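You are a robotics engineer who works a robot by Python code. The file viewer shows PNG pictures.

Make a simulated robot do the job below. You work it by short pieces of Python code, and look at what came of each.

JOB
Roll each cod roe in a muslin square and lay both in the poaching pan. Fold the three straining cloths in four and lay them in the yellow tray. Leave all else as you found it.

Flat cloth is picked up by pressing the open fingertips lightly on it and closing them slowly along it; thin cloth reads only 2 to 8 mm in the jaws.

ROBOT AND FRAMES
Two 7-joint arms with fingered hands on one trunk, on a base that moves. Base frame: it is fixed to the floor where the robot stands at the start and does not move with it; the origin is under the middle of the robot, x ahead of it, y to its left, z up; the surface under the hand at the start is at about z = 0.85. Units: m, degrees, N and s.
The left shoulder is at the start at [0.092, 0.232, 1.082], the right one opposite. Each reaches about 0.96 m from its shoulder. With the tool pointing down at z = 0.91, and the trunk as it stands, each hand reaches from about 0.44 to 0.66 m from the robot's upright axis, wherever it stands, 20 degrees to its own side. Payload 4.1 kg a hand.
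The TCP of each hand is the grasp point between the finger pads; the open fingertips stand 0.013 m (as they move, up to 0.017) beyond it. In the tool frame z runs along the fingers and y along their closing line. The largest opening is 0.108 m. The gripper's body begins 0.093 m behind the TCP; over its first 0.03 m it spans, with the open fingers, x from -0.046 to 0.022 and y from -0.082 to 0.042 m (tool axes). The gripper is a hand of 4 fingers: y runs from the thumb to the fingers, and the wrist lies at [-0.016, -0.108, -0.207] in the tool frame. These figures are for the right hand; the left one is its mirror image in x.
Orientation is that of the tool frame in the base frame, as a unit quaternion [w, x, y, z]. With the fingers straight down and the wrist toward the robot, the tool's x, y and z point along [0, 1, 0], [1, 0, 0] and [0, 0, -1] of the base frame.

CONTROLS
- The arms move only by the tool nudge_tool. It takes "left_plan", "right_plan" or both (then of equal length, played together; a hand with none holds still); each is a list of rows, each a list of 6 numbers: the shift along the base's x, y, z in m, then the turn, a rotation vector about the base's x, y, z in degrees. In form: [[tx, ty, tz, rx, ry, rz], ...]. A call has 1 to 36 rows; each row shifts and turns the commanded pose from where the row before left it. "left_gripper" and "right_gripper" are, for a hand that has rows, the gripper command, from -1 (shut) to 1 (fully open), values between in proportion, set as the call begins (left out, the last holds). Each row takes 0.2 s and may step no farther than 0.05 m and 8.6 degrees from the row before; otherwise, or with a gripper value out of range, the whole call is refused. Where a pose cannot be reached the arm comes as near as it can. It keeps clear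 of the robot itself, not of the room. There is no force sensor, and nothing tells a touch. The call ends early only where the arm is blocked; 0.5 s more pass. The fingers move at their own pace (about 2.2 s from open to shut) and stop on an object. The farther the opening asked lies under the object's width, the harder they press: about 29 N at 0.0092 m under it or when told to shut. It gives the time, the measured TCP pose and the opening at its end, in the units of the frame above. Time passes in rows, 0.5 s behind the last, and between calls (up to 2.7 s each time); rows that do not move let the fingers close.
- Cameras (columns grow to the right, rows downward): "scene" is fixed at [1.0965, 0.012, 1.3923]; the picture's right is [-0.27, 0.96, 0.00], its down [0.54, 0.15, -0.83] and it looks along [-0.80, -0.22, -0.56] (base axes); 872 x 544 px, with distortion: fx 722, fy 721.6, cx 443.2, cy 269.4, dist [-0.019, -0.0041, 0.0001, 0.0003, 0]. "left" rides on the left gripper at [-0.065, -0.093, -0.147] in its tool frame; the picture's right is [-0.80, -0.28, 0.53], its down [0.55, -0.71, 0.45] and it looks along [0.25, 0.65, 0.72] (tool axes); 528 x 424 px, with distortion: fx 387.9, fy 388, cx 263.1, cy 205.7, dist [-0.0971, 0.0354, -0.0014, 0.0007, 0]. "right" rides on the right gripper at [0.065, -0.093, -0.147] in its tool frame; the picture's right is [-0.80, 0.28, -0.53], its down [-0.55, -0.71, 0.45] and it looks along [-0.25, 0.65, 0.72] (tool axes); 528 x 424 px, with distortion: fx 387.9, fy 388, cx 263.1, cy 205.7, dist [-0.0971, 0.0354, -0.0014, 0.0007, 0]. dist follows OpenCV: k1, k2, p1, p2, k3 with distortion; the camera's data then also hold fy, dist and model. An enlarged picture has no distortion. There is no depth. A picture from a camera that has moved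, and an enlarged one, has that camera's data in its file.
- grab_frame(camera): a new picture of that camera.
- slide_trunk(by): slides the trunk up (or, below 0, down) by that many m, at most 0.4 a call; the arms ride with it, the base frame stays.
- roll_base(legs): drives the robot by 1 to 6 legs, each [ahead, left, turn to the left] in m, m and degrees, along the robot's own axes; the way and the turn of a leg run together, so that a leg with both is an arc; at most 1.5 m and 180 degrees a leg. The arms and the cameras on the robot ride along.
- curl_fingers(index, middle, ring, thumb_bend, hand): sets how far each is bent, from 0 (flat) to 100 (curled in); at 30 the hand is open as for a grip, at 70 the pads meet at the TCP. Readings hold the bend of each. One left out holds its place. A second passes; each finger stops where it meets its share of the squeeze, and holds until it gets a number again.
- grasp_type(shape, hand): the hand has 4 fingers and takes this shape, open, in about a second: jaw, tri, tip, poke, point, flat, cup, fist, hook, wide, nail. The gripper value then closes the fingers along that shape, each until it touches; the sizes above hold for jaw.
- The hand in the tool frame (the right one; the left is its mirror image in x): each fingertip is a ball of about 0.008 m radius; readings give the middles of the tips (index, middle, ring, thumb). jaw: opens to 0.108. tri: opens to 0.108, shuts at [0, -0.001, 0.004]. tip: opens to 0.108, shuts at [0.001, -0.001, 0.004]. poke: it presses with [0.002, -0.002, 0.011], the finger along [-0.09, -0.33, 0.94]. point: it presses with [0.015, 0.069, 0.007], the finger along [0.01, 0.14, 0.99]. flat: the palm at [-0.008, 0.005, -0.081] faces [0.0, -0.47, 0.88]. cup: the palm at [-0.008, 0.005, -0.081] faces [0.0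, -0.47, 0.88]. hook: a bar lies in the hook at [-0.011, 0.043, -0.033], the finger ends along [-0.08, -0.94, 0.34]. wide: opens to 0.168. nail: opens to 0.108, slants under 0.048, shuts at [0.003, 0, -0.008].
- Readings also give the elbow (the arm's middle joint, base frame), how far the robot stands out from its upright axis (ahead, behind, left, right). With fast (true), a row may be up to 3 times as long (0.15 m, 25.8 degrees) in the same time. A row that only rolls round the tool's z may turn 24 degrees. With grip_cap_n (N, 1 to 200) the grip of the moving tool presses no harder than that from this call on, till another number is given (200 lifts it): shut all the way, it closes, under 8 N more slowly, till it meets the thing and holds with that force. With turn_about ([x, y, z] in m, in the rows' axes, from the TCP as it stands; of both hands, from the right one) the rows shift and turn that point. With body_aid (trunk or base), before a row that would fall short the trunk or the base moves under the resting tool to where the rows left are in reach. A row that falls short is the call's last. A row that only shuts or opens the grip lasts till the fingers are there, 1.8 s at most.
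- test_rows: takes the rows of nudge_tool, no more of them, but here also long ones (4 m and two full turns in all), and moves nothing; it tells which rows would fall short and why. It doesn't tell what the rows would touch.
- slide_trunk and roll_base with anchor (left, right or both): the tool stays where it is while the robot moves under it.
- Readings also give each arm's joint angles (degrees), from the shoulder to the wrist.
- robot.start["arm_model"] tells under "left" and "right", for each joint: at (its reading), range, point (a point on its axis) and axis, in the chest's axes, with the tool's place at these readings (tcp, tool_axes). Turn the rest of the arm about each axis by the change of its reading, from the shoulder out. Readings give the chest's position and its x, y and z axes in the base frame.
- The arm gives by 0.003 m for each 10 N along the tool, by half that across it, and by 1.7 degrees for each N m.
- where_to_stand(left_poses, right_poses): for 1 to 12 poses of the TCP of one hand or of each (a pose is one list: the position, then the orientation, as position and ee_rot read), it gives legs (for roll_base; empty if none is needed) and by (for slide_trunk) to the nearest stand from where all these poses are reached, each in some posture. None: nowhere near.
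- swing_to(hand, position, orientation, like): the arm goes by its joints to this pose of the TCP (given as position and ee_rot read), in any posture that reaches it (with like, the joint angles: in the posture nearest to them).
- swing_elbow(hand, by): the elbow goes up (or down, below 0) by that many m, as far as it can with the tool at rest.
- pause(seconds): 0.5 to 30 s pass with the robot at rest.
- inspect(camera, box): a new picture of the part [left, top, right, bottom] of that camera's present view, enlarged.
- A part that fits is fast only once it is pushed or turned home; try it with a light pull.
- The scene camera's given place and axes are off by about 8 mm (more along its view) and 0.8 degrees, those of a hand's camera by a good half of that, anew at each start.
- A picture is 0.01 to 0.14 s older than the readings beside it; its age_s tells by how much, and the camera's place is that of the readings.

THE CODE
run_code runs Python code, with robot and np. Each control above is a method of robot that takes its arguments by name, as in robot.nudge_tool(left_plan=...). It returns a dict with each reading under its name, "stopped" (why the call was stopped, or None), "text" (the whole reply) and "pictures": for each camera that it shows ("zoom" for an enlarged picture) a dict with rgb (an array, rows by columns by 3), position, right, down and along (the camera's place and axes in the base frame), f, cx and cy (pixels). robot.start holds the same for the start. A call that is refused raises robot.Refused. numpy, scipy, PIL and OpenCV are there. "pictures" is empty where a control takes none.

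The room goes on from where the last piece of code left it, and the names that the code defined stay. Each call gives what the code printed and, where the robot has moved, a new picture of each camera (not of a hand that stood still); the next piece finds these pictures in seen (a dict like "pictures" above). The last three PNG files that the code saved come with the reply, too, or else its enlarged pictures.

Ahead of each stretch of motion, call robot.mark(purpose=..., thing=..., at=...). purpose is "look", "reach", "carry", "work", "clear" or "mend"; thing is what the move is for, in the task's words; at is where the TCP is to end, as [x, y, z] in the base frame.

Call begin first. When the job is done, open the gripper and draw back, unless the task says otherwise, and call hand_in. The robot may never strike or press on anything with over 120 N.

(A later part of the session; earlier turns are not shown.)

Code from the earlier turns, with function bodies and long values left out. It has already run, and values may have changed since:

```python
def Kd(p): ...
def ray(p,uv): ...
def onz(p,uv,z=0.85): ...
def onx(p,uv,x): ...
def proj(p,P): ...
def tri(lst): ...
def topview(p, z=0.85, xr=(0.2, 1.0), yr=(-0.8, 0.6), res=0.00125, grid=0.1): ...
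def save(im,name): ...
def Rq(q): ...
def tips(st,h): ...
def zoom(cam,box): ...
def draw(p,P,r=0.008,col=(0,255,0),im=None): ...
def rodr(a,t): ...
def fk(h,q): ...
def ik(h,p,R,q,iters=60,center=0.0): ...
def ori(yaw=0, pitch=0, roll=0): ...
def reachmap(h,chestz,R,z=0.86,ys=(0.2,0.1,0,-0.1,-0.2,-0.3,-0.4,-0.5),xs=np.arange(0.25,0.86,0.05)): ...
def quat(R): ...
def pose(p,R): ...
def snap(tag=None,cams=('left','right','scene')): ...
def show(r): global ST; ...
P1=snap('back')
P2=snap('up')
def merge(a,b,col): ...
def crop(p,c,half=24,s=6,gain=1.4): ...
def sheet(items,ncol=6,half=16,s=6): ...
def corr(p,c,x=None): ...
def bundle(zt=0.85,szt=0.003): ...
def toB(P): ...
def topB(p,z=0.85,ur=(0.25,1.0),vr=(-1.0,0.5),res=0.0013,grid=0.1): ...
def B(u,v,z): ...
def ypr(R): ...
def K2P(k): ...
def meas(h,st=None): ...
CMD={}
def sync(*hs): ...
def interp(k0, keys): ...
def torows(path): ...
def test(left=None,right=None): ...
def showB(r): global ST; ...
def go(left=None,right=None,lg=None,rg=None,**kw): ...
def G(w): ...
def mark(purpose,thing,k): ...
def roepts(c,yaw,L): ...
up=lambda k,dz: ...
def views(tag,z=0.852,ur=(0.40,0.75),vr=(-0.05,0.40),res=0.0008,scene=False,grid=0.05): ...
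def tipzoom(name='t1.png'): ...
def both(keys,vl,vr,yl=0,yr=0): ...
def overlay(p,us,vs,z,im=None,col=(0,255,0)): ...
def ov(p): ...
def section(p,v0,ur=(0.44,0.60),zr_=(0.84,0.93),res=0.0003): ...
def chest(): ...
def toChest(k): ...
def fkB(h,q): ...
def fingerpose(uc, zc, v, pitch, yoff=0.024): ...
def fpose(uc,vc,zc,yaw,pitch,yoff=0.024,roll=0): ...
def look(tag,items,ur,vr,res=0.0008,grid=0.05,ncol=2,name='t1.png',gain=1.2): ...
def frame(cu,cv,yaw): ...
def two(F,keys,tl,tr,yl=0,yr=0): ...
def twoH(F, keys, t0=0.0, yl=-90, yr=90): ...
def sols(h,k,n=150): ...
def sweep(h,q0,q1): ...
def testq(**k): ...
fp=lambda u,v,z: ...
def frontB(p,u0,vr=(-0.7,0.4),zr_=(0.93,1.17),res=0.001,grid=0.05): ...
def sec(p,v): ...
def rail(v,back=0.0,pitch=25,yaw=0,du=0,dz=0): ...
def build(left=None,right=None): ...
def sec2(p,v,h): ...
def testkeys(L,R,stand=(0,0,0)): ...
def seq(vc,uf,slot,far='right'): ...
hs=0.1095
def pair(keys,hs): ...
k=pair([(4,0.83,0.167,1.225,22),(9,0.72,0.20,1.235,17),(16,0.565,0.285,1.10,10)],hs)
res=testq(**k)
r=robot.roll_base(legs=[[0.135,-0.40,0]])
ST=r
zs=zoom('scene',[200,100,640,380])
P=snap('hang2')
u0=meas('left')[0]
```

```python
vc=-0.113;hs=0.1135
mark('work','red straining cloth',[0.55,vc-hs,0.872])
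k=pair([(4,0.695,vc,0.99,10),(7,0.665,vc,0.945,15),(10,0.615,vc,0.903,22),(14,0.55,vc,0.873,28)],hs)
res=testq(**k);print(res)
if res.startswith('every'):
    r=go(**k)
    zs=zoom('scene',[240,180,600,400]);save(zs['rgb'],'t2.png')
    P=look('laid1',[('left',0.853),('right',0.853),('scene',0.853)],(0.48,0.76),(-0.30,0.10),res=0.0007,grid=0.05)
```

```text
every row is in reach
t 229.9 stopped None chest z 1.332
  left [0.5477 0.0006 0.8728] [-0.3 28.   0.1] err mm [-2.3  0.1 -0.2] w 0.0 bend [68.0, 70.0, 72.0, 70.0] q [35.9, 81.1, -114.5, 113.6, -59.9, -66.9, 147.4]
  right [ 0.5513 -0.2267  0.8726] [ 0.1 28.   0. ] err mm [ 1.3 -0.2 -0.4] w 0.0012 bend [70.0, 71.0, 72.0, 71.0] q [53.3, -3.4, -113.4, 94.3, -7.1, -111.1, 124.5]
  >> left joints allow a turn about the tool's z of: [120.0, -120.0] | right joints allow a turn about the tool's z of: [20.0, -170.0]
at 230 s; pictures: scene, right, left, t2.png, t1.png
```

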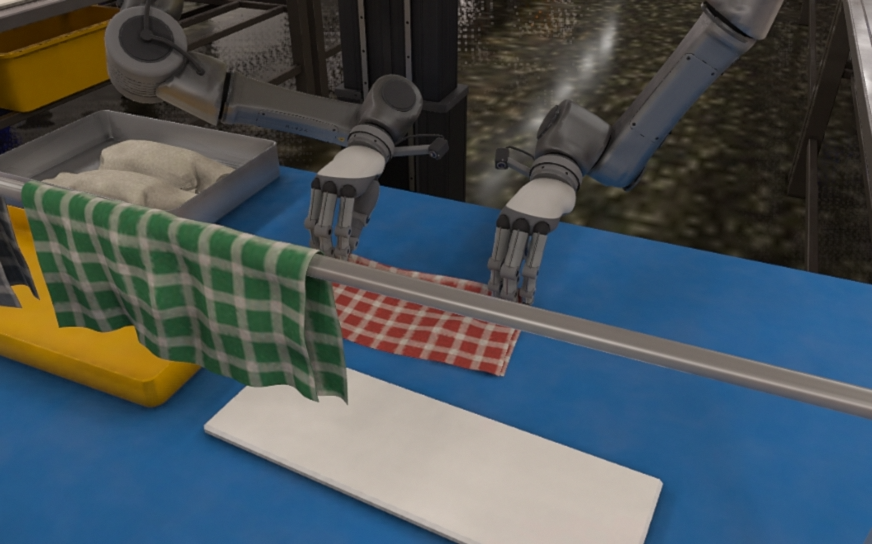

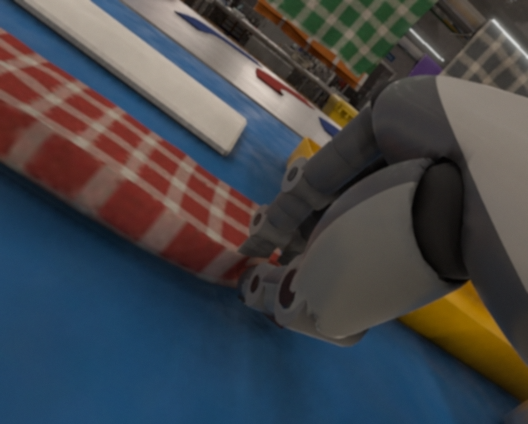

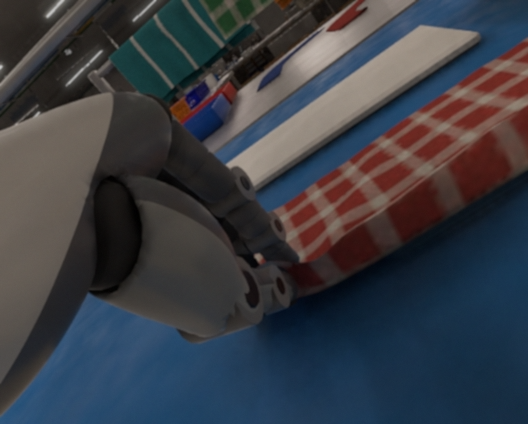

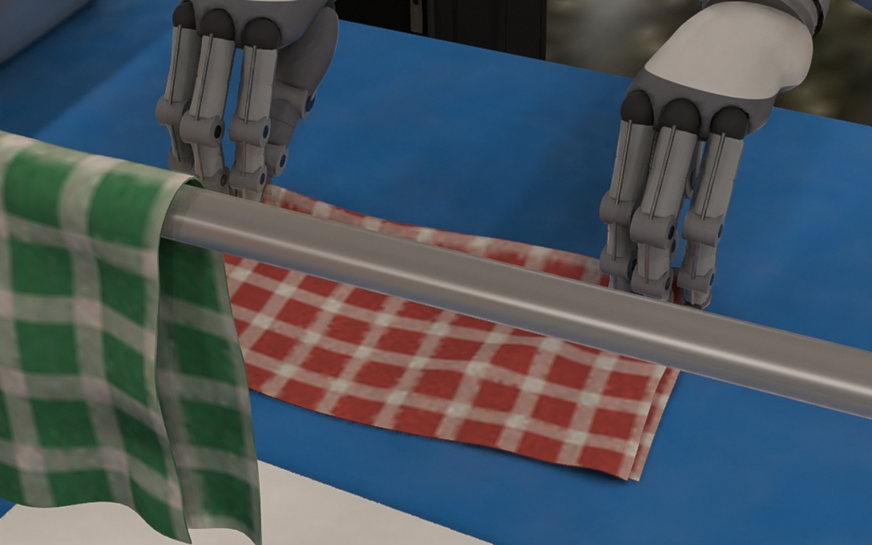

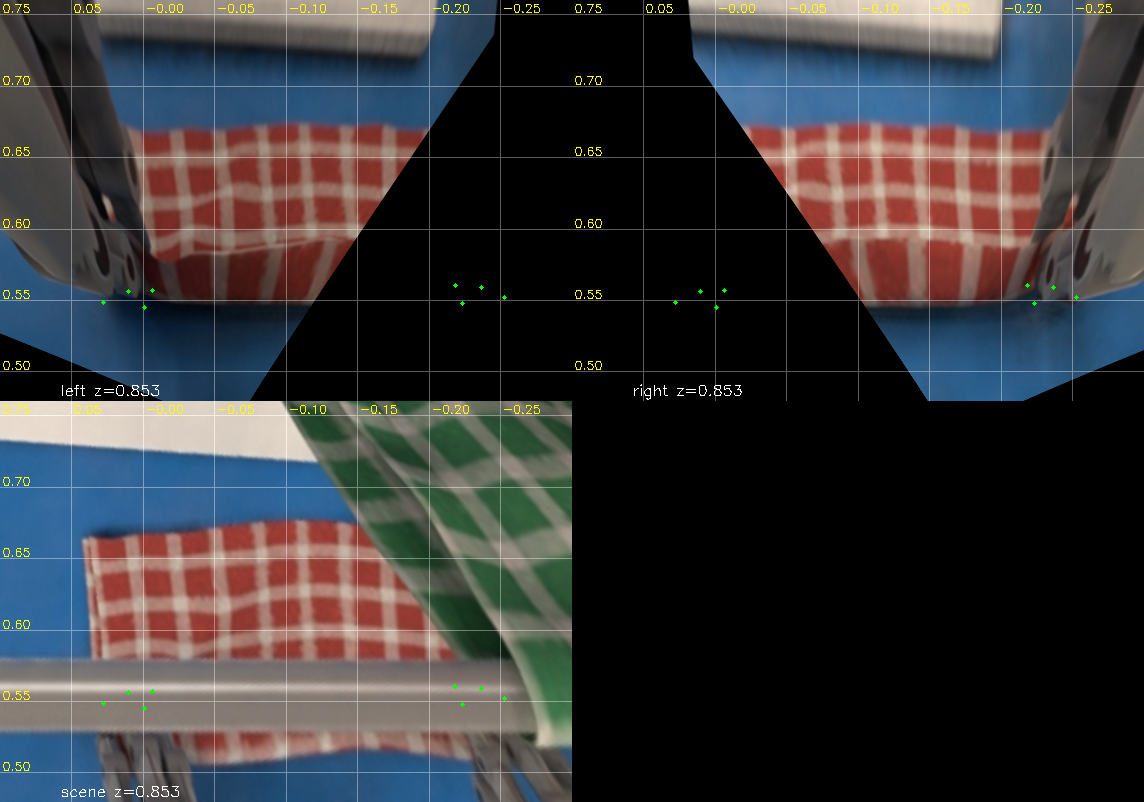

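```python
mark('clear','red straining cloth',[0.57,vc-0.11,0.95])
def release_half(vc,hs,uf):
    k=pair([(4,uf-0.026,vc,0.876,18),(6,uf-0.04,vc,0.885,13)],hs)
    k['left']+=[(11,[uf-0.02,vc+0.115,0.945,-28,4,0])];k['right']+=[(11,[uf+0.02,vc-0.115,0.95,28,4,0])]
    return k
k=release_half(vc,hs,0.55)
res=testq(**k);print(res)
if res.startswith('every'):
    r=go(**k,lg=G(0.042),rg=G(0.042))
    zs=zoom('scene',[240,180,600,400]);save(zs['rgb'],'t2.png')
    P=look('laid1b',[('left',0.854),('right',0.854),('scene',0.854)],(0.48,0.76),(-0.30,0.10),res=0.0007,grid=0.05)
```

```text
every row is in reach
t 233.2 stopped None chest z 1.3322
  left [0.5296 0.0004 0.944 ] [-28.    4.1  -0.3] err mm [-0.4 -1.6 -1. ] w 0.0425 bend [54.0, 55.0, 54.0, 55.0] q [52.4, 100.8, -109.2, 118.8, -69.0, -9.8, 146.0]
  right [ 0.5707 -0.2299  0.9509] [28.   4.1 -0.1] err mm [ 0.7 -1.9  0.9] w 0.0432 bend [55.0, 55.0, 54.0, 54.0] q [59.0, 12.7, -92.1, 115.6, 12.8, -87.3, 90.2]
  >> left joints allow a turn about the tool's z of: [0.0, -90.0] | right joints allow a turn about the tool's z of: [40.0, -150.0]
at 233 s; pictures: scene, right, left, t2.png, t1.png
```

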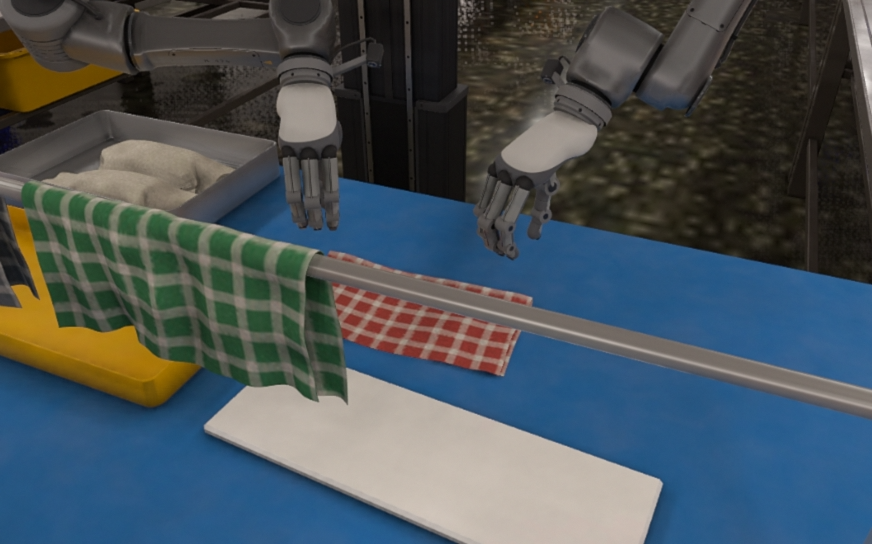

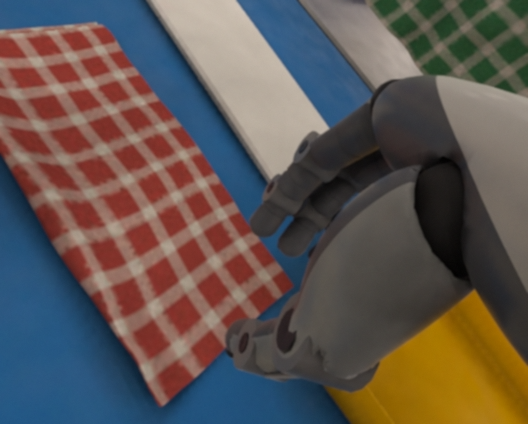

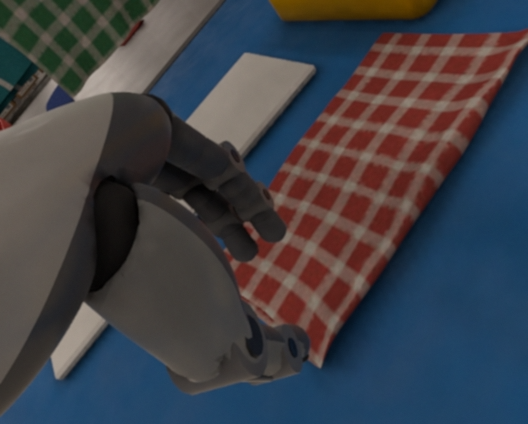

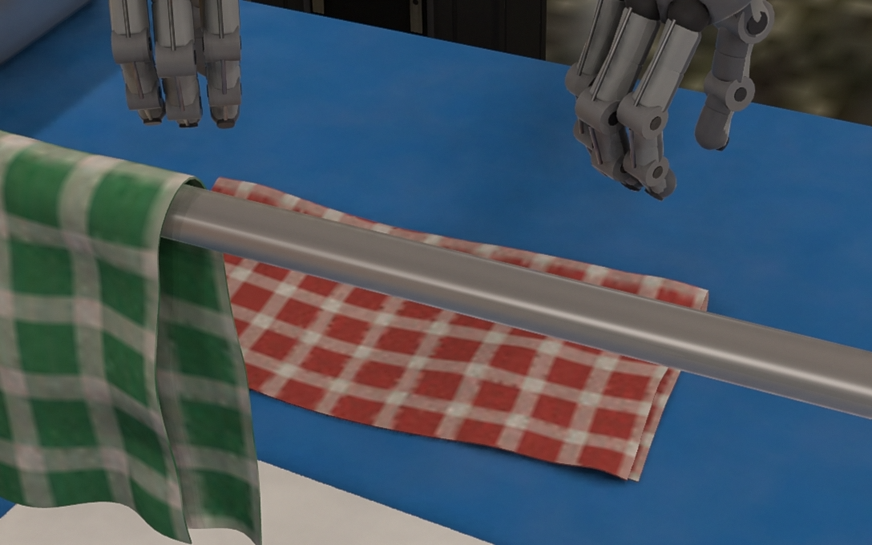

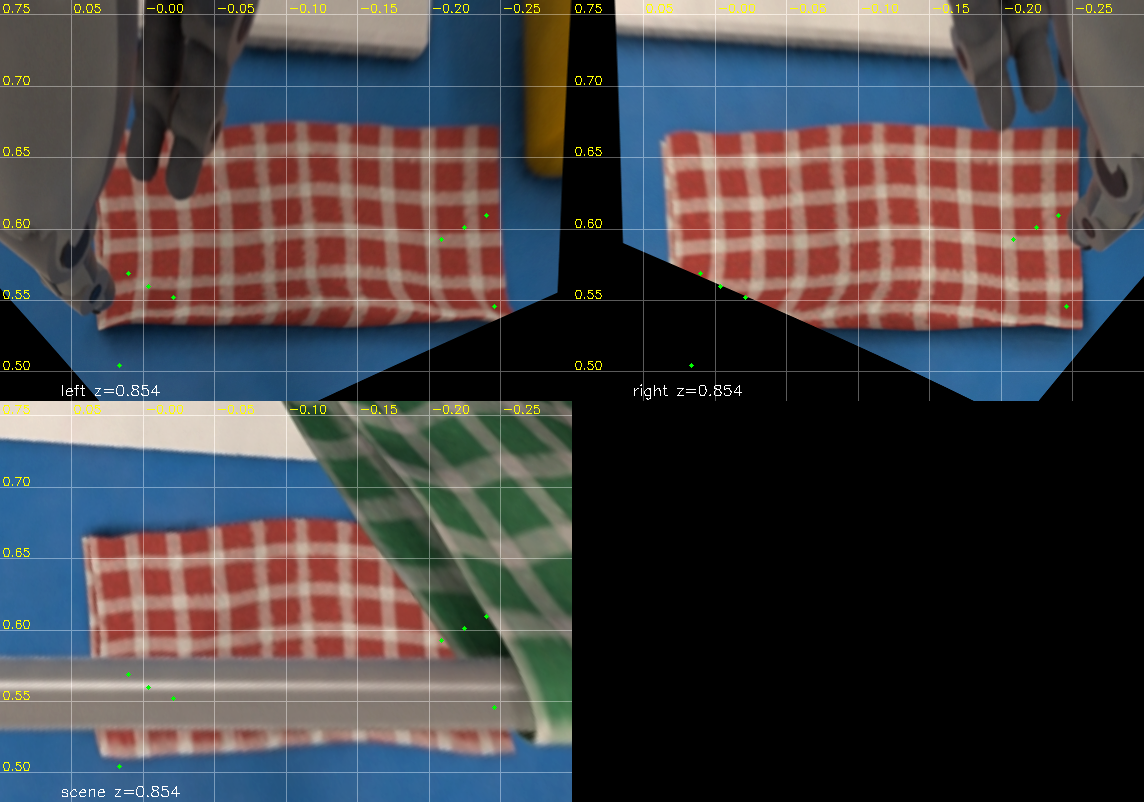

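```python
def mid(vm,un,uf,z,pitch=0,dv=0): return [un,vm-dv,z,-90,pitch,0],[uf,vm+dv,z,90,-pitch,0]
vm,un,uf_=-0.110,0.555,0.647
aL,aR=mid(vm,un,uf_,0.888)
mark('reach','red straining cloth',aR)
k=dict(left=[(7,[0.55,-0.06,0.925,-76,0,0]),(12,aL)],right=[(7,[0.642,-0.165,0.93,76,0,0]),(12,aR)])
res=testq(**k);print(res)
if res.startswith('every'):
    r=go(**k,lg=G(0.05),rg=G(0.05))
    P=look('mid1',[('left',0.854),('right',0.854)],(0.48,0.76),(-0.30,0.10),res=0.0007,grid=0.05)
```

```text
every row is in reach
t 237.4 stopped None chest z 1.333
  left [ 0.5558 -0.1114  0.888 ] [-90.    0.3   0.1] err mm [ 0.8 -1.4  0. ] w 0.0496 bend [51.0, 52.0, 52.0, 54.0] q [24.3, 72.5, -56.6, 101.5, -71.5, 46.9, 100.3]
  right [ 0.648  -0.1098  0.8884] [90. -0.  0.] err mm [1.  0.2 0.4] w 0.0506 bend [52.0, 51.0, 51.0, 51.0] q [84.7, 0.1, -106.1, 74.9, 81.3, -20.6, 8.6]
  >> left joints allow a turn about the tool's z of: [80.0, -30.0] | right joints allow a turn about the tool's z of: [0.0, 0.0]
at 237 s; pictures: scene, right, left, t1.png
```

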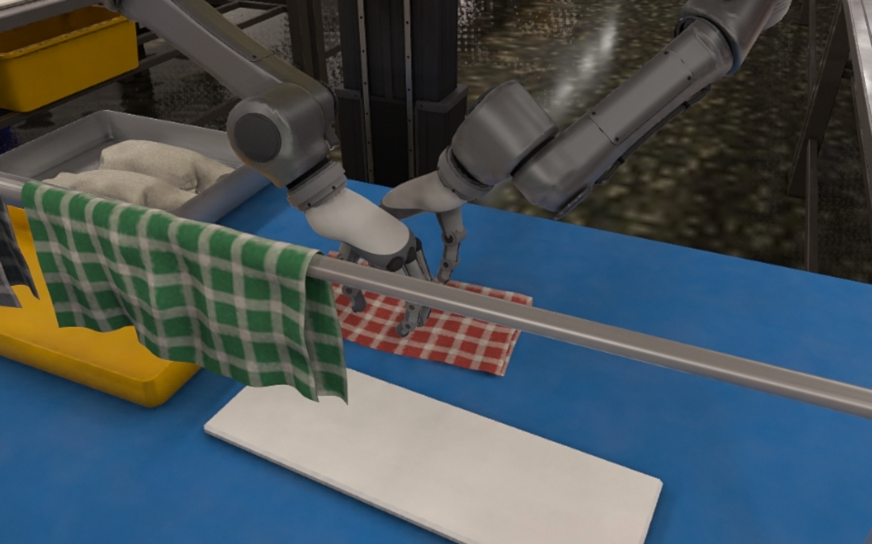

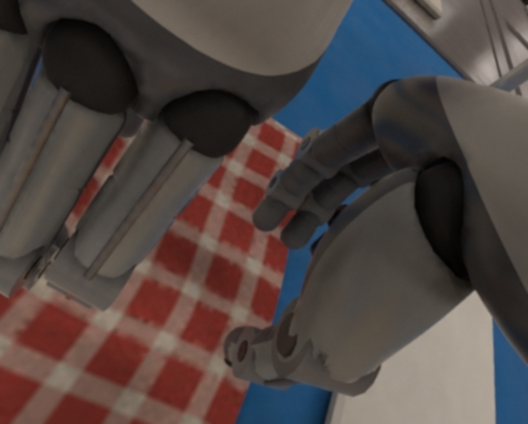

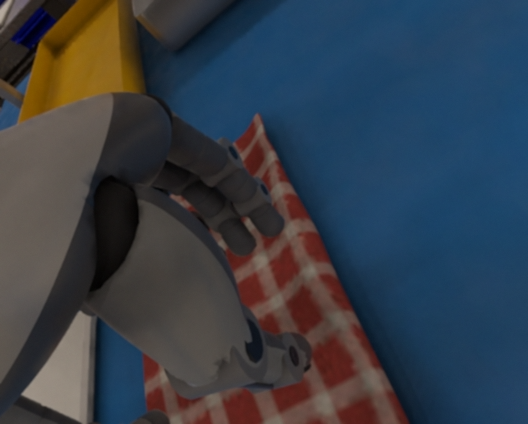

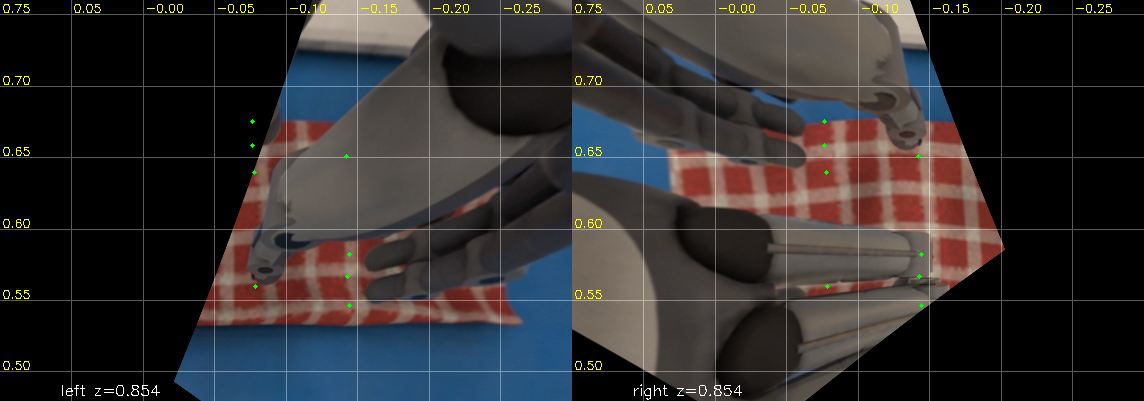

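```python
pL,pR=mid(vm,un,uf_,0.862)
r=go(left=[(3,up(pL,0.007)),(5,pL)],right=[(3,up(pR,0.007)),(5,pR)])
mark('work','red straining cloth',up(pR,0.03))
r=go(left=[(9,pL),(13,up(pL,0.035))],right=[(9,pR),(13,up(pR,0.035))],lg=-1,rg=-1,grip_cap_n=15)
zs=zoom('scene',[260,200,560,390]);save(zs['rgb'],'t2.png')
```

```text
t 238.9 stopped None chest z 1.3341
  left [ 0.5539 -0.1111  0.8632] [-90.    0.3   0.1] err mm [-1.1 -1.1  1.2] w 0.0495 bend [51.0, 52.0, 52.0, 53.0] q [23.1, 70.0, -57.3, 98.3, -71.8, 46.1, 97.7]
  right [ 0.6466 -0.1103  0.8633] [90.   0.1  0. ] err mm [-0.4 -0.3  1.3] w 0.0506 bend [52.0, 51.0, 51.0, 50.0] q [79.6, -1.3, -103.9, 71.1, 80.1, -22.5, 4.3]
  >> left joints allow a turn about the tool's z of: [80.0, -30.0] | right joints allow a turn about the tool's z of: [0.0, 0.0]
t 242.0 stopped None chest z 1.3333
  left [ 0.5539 -0.1096  0.8968] [-90.    0.4   0.4] err mm [-1.1  0.4 -0.2] w 0.0002 bend [70.0, 70.0, 71.0, 70.0] q [24.5, 73.3, -56.3, 102.4, -71.1, 47.1, 100.8]
  right [ 0.6462 -0.1097  0.8978] [89.8 -0.   0. ] err mm [-0.8  0.3  0.8] w 0.0 bend [69.0, 70.0, 72.0, 70.0] q [82.5, 1.3, -102.1, 76.2, 77.9, -24.5, 8.6]
  >> left joints allow a turn about the tool's z of: [80.0, -30.0] | right joints allow a turn about the tool's z of: [0.0, 0.0]
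at 242 s; pictures: scene, right, left, t2.png
```

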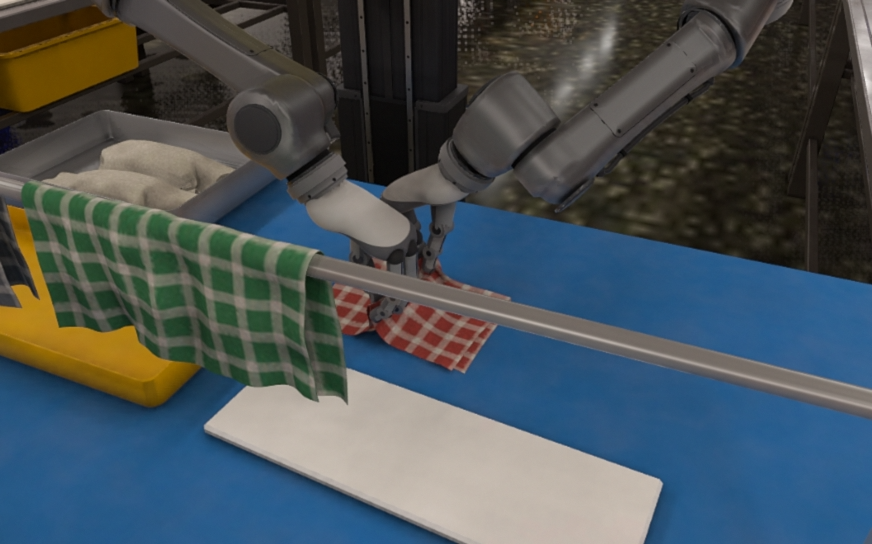

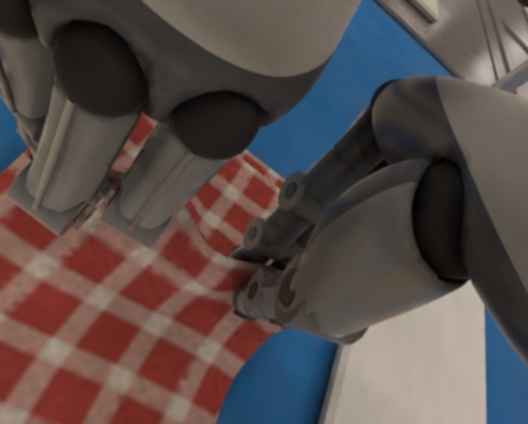

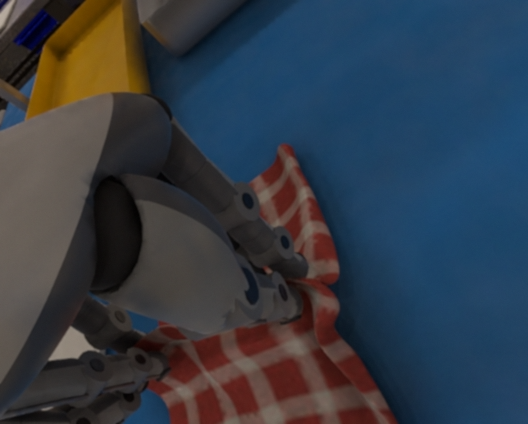

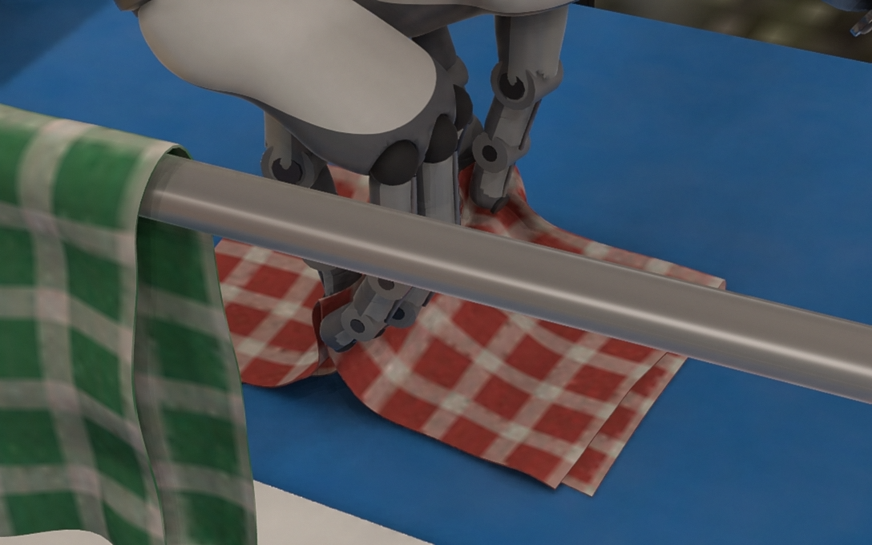

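```python
hL,hR=mid(vm-0.01,un+0.01,uf_+0.011,1.02)
mark('carry','red straining cloth',[0.79,-0.645,0.875])
k=dict(left=[(4,up(pL,0.10)),(8,hL)],right=[(4,up(pR,0.10)),(8,hR)])
res=testq(**k);print(res)
r=go(**k)
zs=zoom('scene',[280,170,520,380]);save(zs['rgb'],'t2.png')
```

```text
every row is in reach
t 244.1 stopped None chest z 1.3326
  left [ 0.5651 -0.1197  1.0205] [-90.    0.4   0.4] err mm [0.1 0.3 0.5] w 0.0002 bend [69.0, 70.0, 71.0, 70.0] q [32.9, 81.8, -51.6, 112.0, -66.3, 53.5, 111.2]
  right [ 0.6577 -0.1185  1.0203] [89.8  0.1  0. ] err mm [-0.3  1.5  0.3] w 0.0 bend [69.0, 70.0, 72.0, 70.0] q [93.6, 9.5, -95.5, 87.5, 85.5, -30.1, 9.9]
  >> left joints allow a turn about the tool's z of: [80.0, -40.0] | right joints allow a turn about the tool's z of: [0.0, 0.0]
at 244 s; pictures: scene, right, left, t2.png
```

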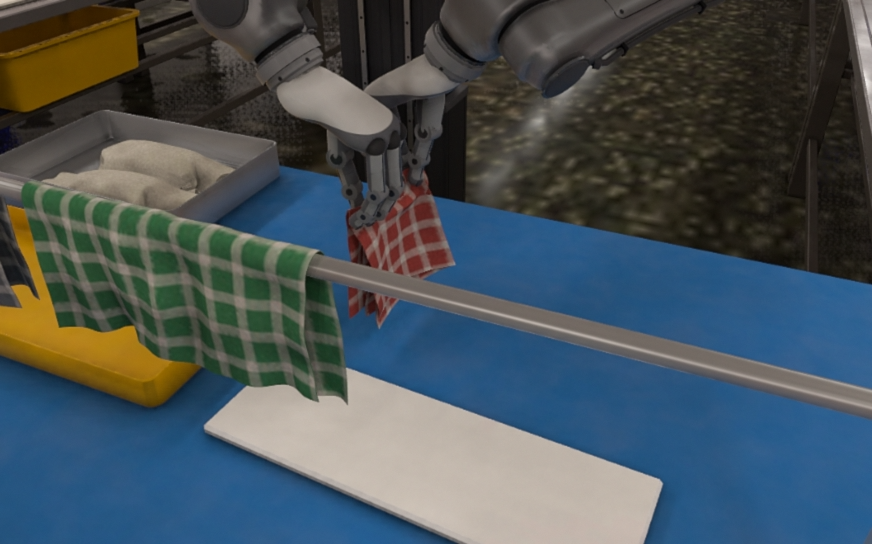

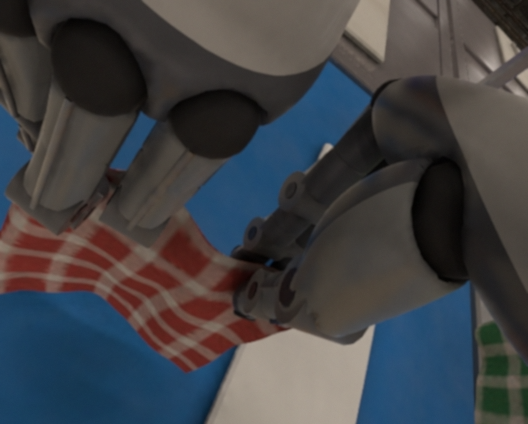

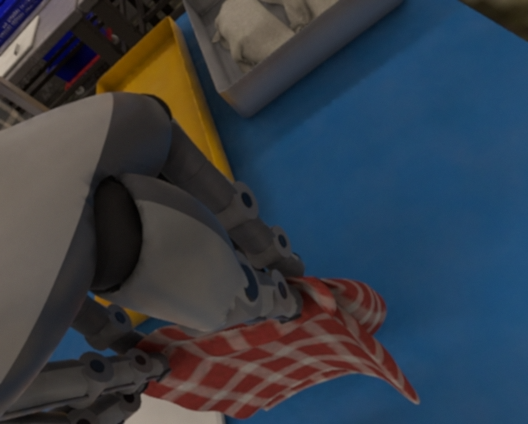

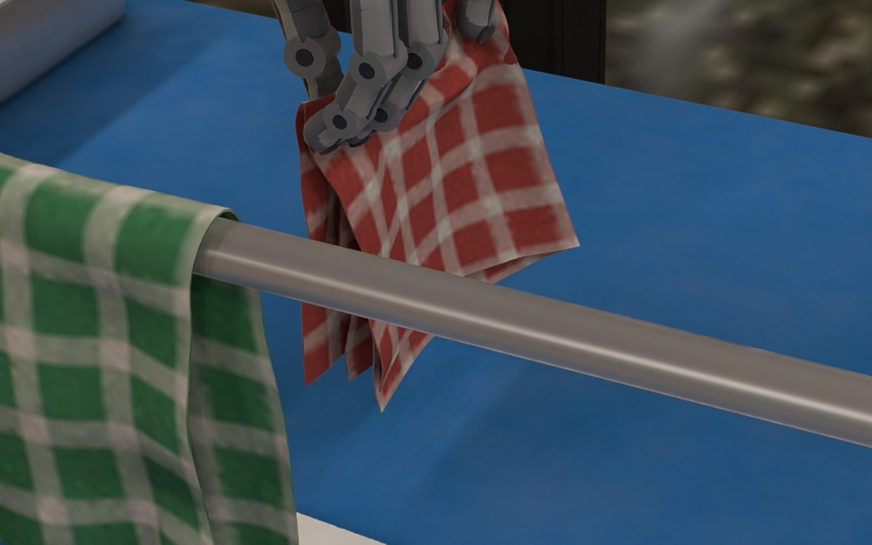

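```python
def trayk(keys,sep=0.093,u0=0.685):
    L=[];R=[]
    for a,du,v,z,p,rl in keys:
        L.append((a,[u0+du,v,z,-90,p,rl]));R.append((a,[u0+du+sep,v,z,90,-p,-rl]))
    return dict(left=L,right=R)
def laykeys(vf,p=26,rl=7):
    return [(3,0,vf-0.092,0.975,p,rl),(6,0,vf-0.07,0.94,p,rl),(9,0,vf-0.04,0.908,p,rl),(13,0,vf,0.880,p,rl)]
vf=-0.672
for p_ in (30,26,20):
    c=[(7,-0.045,-0.36,1.045,8,4),(14,-0.003,-0.66,1.04,p_-4,7),(18,0,vf-0.10,1.005,p_,7)]
    k=trayk(c+[(a+18,)+tuple(b) for a,*b in laykeys(vf,p_)])
    print(p_,testq(**k))
a=topB(corr(P1['right'],'r'),0.895,(0.58,0.92),(-0.92,-0.22),0.0008,0.05);b=topB(corr(P2['right'],'r'),0.895,(0.58,0.92),(-0.92,-0.22),0.0008,0.05)
save(np.vstack([a,b]),'t1.png')
```

```text
30 every row is in reach
26 every row is in reach
20 every row is in reach
at 245 s; pictures: scene, t1.png
```

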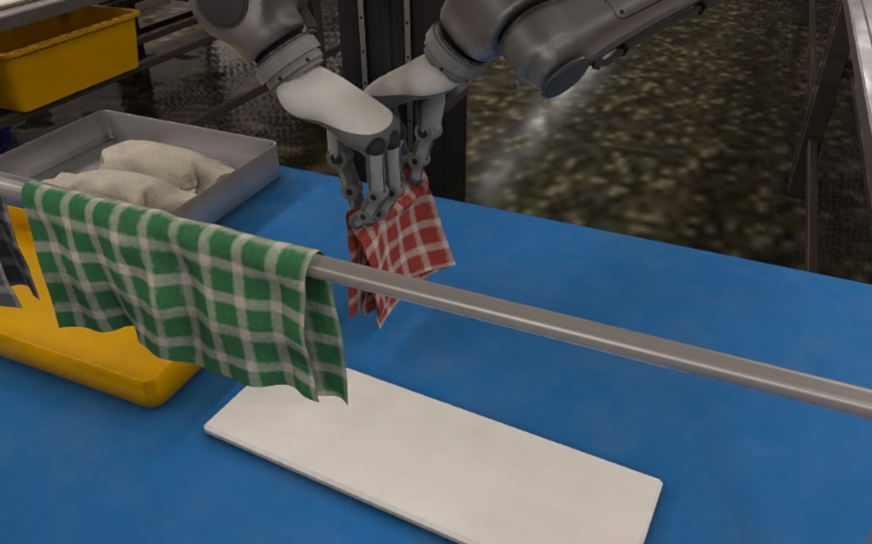

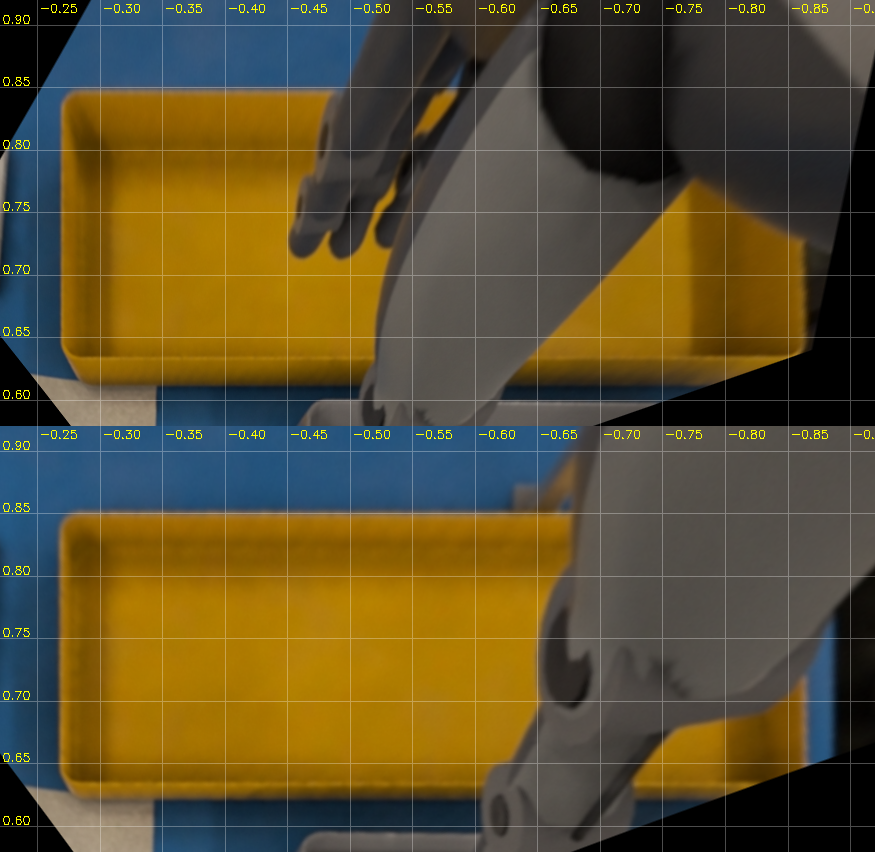

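```python
mark('carry','red straining cloth',[0.778,vf,0.88])
c=[(7,-0.045,-0.36,1.045,8,4),(14,-0.003,-0.66,1.04,24,7),(18,0,vf-0.10,1.005,28,7)]
r=go(**trayk(c))
print('elbows',toB([r['left_elbow'],r['right_elbow']]))
P=snap('abv1')
zs=zoom('scene',[0,0,300,330]);save(zs['rgb'],'t2.png')
```

```text
t 249.6 stopped None chest z 1.333
  left [ 0.6856 -0.7742  1.0038] [-90.5  28.1   6.9] err mm [ 0.6 -2.2 -1.2] w 0.0002 bend [69.0, 70.0, 71.0, 70.0] q [61.4, -4.7, -62.5, 50.1, -79.0, 27.8, 118.8]
  right [ 0.7785 -0.7749  1.005 ] [ 89.7 -27.6  -7. ] err mm [ 0.5 -2.9  0. ] w 0.0 bend [69.0, 71.0, 72.0, 70.0] q [86.3, 67.4, -105.7, 98.6, 101.2, -48.8, -51.5]
  >> left joints allow a turn about the tool's z of: [40.0, -10.0] | right joints allow a turn about the tool's z of: [80.0, -130.0]
elbows [[ 0.5346 -0.278   1.1495]
 [ 0.4921 -0.9009  1.4118]]
at 250 s; pictures: scene, right, left, t2.png
```

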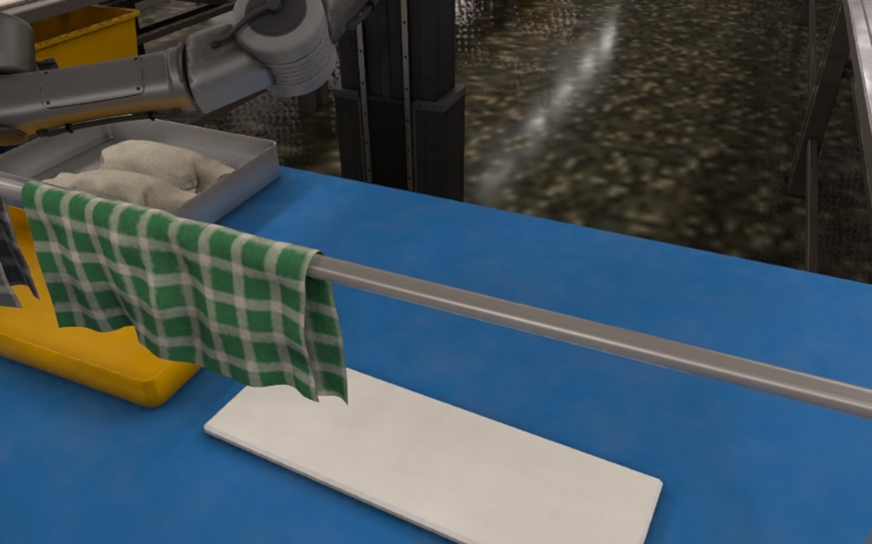

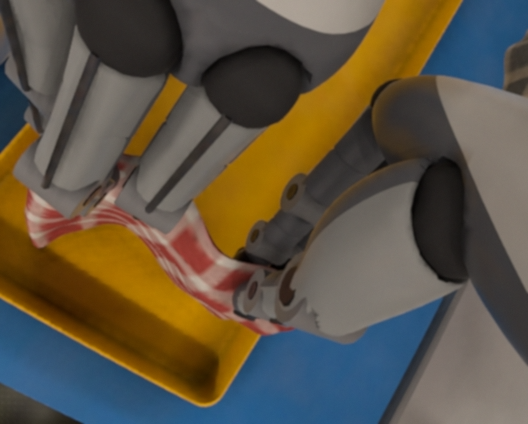

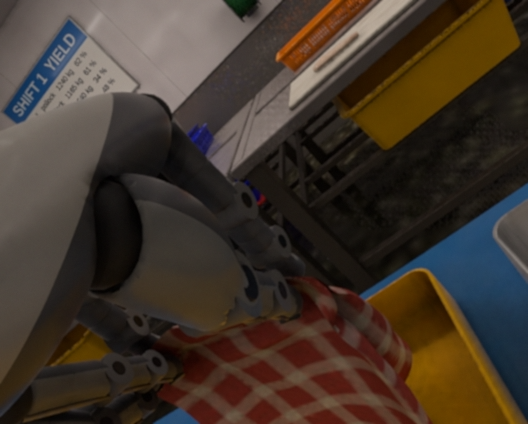

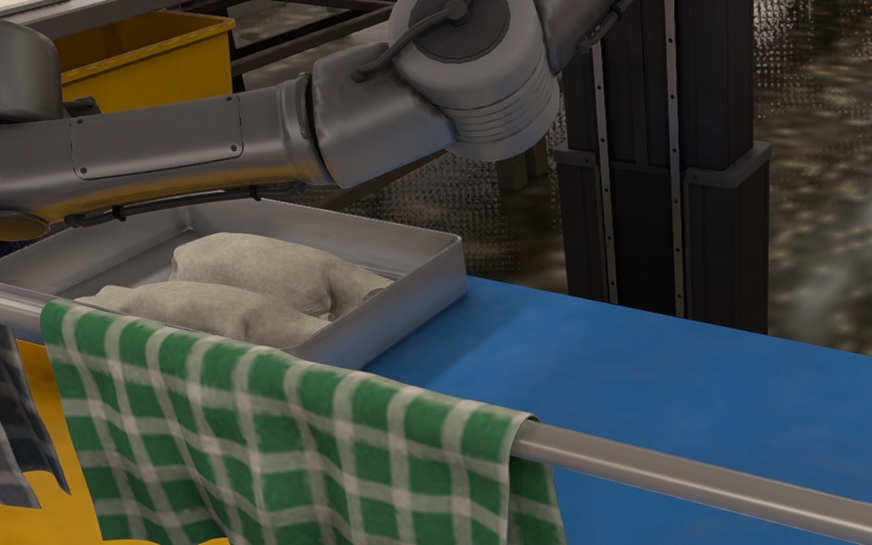

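```python
def laykeys(vf,pe=21): return [(3,0,vf-0.09,0.975,28,7),(6,0,vf-0.066,0.94,27,7),(9,0,vf-0.037,0.908,24,7),(13,0,vf,0.880,pe,7)]
k=trayk(laykeys(vf))
res=testq(**k);print(res)
if res.startswith('every'):
    r=go(**k)
    print('elbows',toB([r['left_elbow'],r['right_elbow']]))
    P=look('tray1',[('left',0.86),('right',0.86)],(0.60,0.88),(-0.90,-0.55),res=0.0007,grid=0.05)
```

```text
every row is in reach
t 255.5 stopped None chest z 1.3344
  left [ 0.6849 -0.6738  0.8794] [-90.1  21.3   7.1] err mm [-0.1 -1.8 -0.6] w 0.0002 bend [69.0, 70.0, 71.0, 70.0] q [55.8, 5.0, -78.0, 53.8, -63.8, 21.6, 106.3]
  right [ 0.7774 -0.6739  0.8787] [ 90.  -21.2  -6.6] err mm [-0.6 -1.9 -1.3] w 0.0 bend [69.0, 71.0, 72.0, 70.0] q [76.0, 53.5, -105.8, 92.3, 94.9, -36.2, -44.0]
  >> left joints allow a turn about the tool's z of: [50.0, -10.0] | right joints allow a turn about the tool's z of: [10.0, -130.0]
elbows [[ 0.5306 -0.2052  1.1177]
 [ 0.5421 -0.8488  1.3259]]
at 256 s; pictures: scene, right, left, t1.png
```

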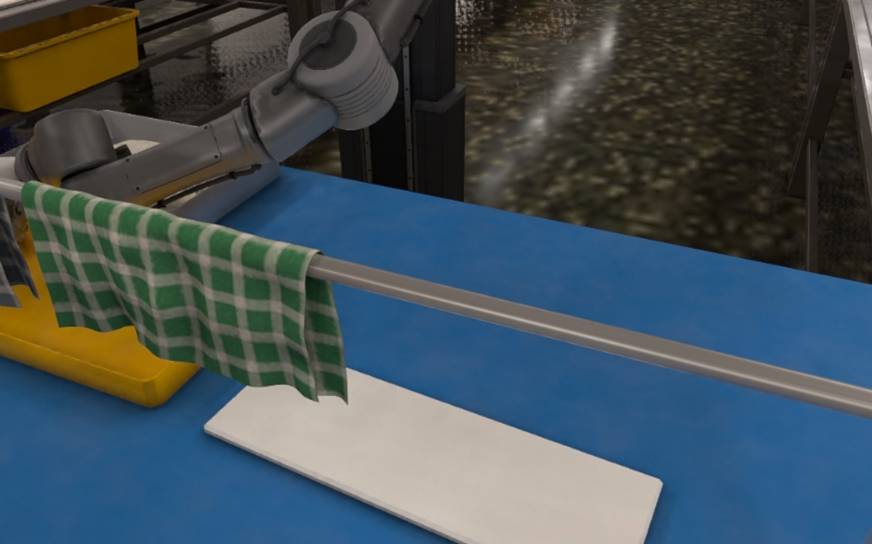

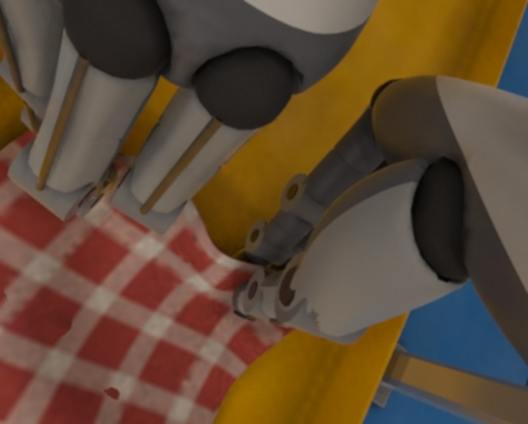

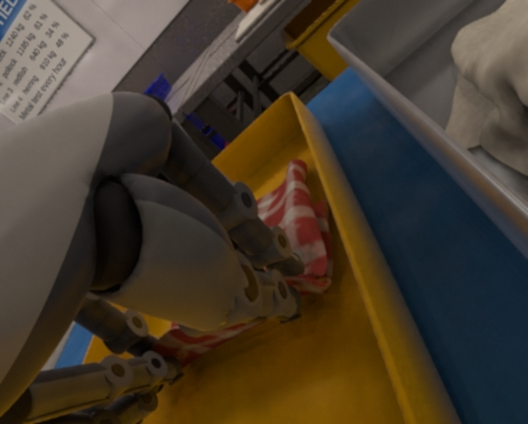

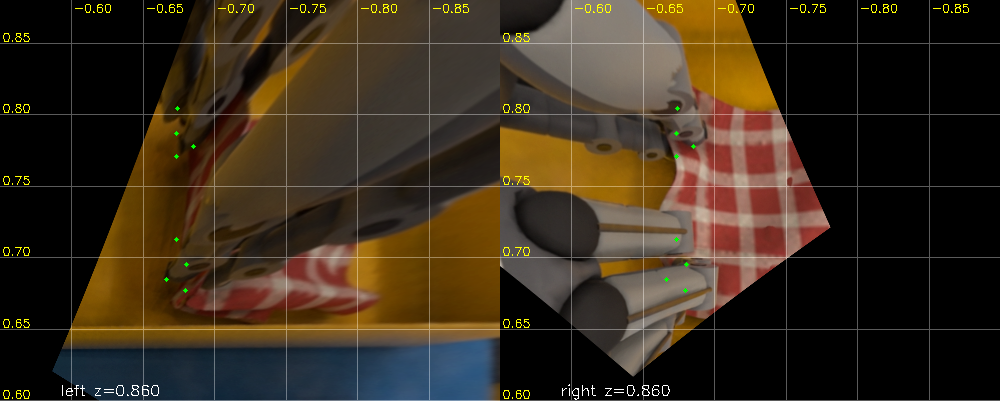

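```python
print(CMD)
for h in ['left','right']:
    print(h, meas(h))
```

```text
{'left': array([  0.685,  -0.672,   0.88 , -90.   ,  21.   ,   7.   ]), 'right': array([  0.778,  -0.672,   0.88 ,  90.   , -21.   ,  -7.   ])}
left [  0.6849  -0.6738   0.8794 -90.1146  21.2892   7.1203]
right [  0.7774  -0.6739   0.8787  89.9825 -21.2111  -6.6301]
at 256 s; pictures: none, as the robot has not moved
```

```python
P=snap('prerelease')
save(np.clip(np.hstack([P['left']['rgb'],P['right']['rgb']])*1.2,0,255).astype(np.uint8),'t1.png')
save(P['scene']['rgb'],'t2.png')
for h in ['left','right']: print(h, np.round(toB(tips(ST,h)),4))
print(ST['text'])
```

```text
left [[ 0.6767 -0.68    0.875 ]
 [ 0.6951 -0.6805  0.8769]
 [ 0.7122 -0.6735  0.882 ]
 [ 0.6847 -0.6667  0.8707]]
right [[ 0.7705 -0.6733  0.8716]
 [ 0.7868 -0.6734  0.8733]
 [ 0.8043 -0.674   0.8805]
 [ 0.7775 -0.6852  0.8796]]
time_s: 255.5
left_position: [0.4387, -0.798, 0.8794]
left_ee_rot: [0.188, 0.98, -0.052, 0.049]
left_gripper_width: 0.0002
left_shape: jaw
left_bend: [69.0, 70.0, 71.0, 70.0]
left_fingertips: [[-0.0089, 0.0041, 0.0053], [0.0096, 0.0053, 0.006], [0.0274, 0.0006, 0.0008], [-0.0009, -0.0098, 0.0054]]
left_joint angles: [55.8, 5.0, -78.0, 53.8, -63.8, 21.6, 106.3]
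left_elbow: [0.3452, -0.3136, 1.1177]
right_position: [0.5305, -0.8098, 0.8787]
right_ee_rot: [0.045, 0.052, 0.98, -0.187]
right_gripper_width: 0.0
right_shape: jaw
right_bend: [69.0, 71.0, 72.0, 70.0]
right_fingertips: [[0.0076, 0.0031, 0.0056], [-0.0087, 0.0024, 0.0059], [-0.0269, -0.0007, 0.0015], [0.0003, -0.0109, 0.0033]]
right_joint angles: [76.0, 53.5, -105.8, 92.3, 94.9, -36.2, -44.0]
right_elbow: [0.2749, -0.9534, 1.3259]
left joints allow a turn about the tool's z of: [50.0, -10.0]
right joints allow a turn about the tool's z of: [10.0, -130.0]
trunk travel left (down, up): [-0.84, 0.1]
robot x, y, heading: [-0.0721, -0.4575, -7.4]
stands out: [0.693, 0.289, 0.307, 0.54]
chest position: [-0.0666, -0.4551, 1.3344]
chest axes: [[0.9917, -0.1285, -0.0048], [0.1285, 0.9917, 0.0013], [0.0046, -0.0019, 1.0]]
at 256 s; pictures: t1.png, t2.png
```

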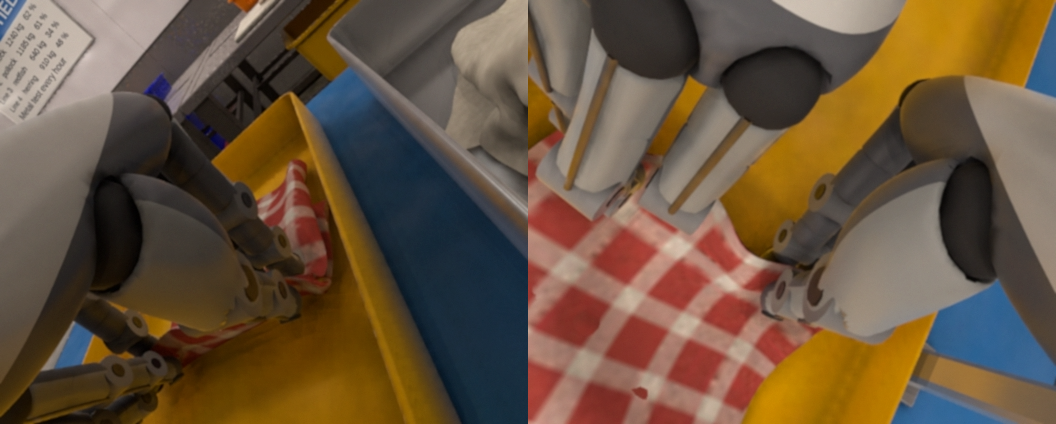

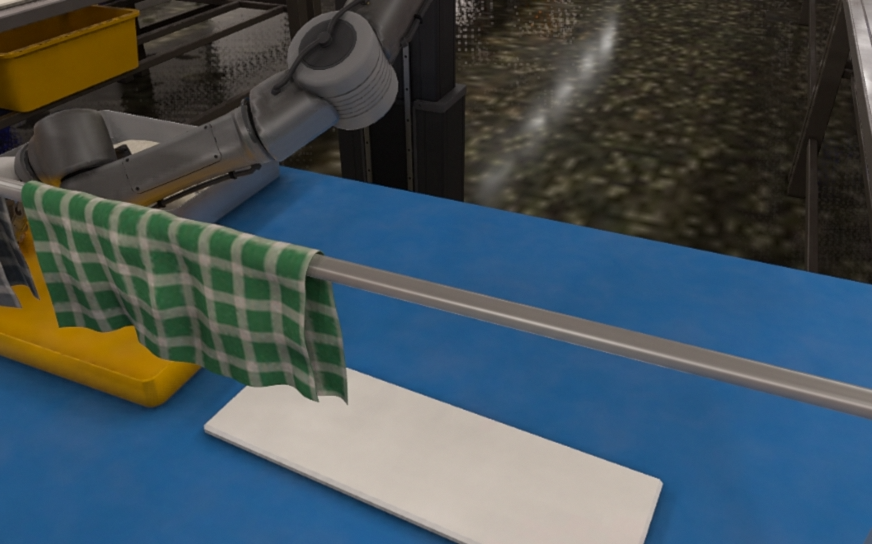

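```python
def release_tray(vf,pe=21,z0=0.880):
    k=trayk([(4,0,vf+0.026,z0+0.002,pe-6,7),(6,0,vf+0.04,z0+0.011,pe-10,6)])
    k['left']+=[(12,[0.675,vf+0.15,0.975,-76,4,2])];k['right']+=[(12,[0.765,vf+0.047,0.975,76,0,0])]
    return k
k=release_tray(-0.672)
t=testq(**k);print(t)
if t.startswith('every'):
    mark('clear','red straining cloth',k['right'][-1][1])
    ST=go(**k,lg=G(0.042),rg=G(0.042))
    P=look('red_rel',[('left',0.865),('right',0.865)],(0.6,0.88),(-0.9,-0.55),0.0007)
    save(np.clip(np.hstack([P['left']['rgb'],P['right']['rgb']])*1.2,0,255).astype(np.uint8),'t2.png')
```

```text
every row is in reach
t 259.7 stopped None chest z 1.3311
  left [ 0.675  -0.5246  0.9767] [-76.5   4.    1.8] err mm [ 0.  -2.6  1.7] w 0.0439 bend [54.0, 54.0, 55.0, 53.0] q [96.3, 25.2, -117.3, 87.5, -69.6, 6.3, 169.6]
  right [ 0.7657 -0.6251  0.9766] [76.   0.2  0.2] err mm [ 0.7 -0.1  1.6] w 0.0424 bend [54.0, 54.0, 54.0, 54.0] q [75.9, 63.9, -93.2, 99.6, 116.7, -33.3, -44.3]
  >> left joints allow a turn about the tool's z of: [150.0, -60.0] | right joints allow a turn about the tool's z of: [10.0, -150.0]
at 260 s; pictures: scene, right, left, t1.png, t2.png
```

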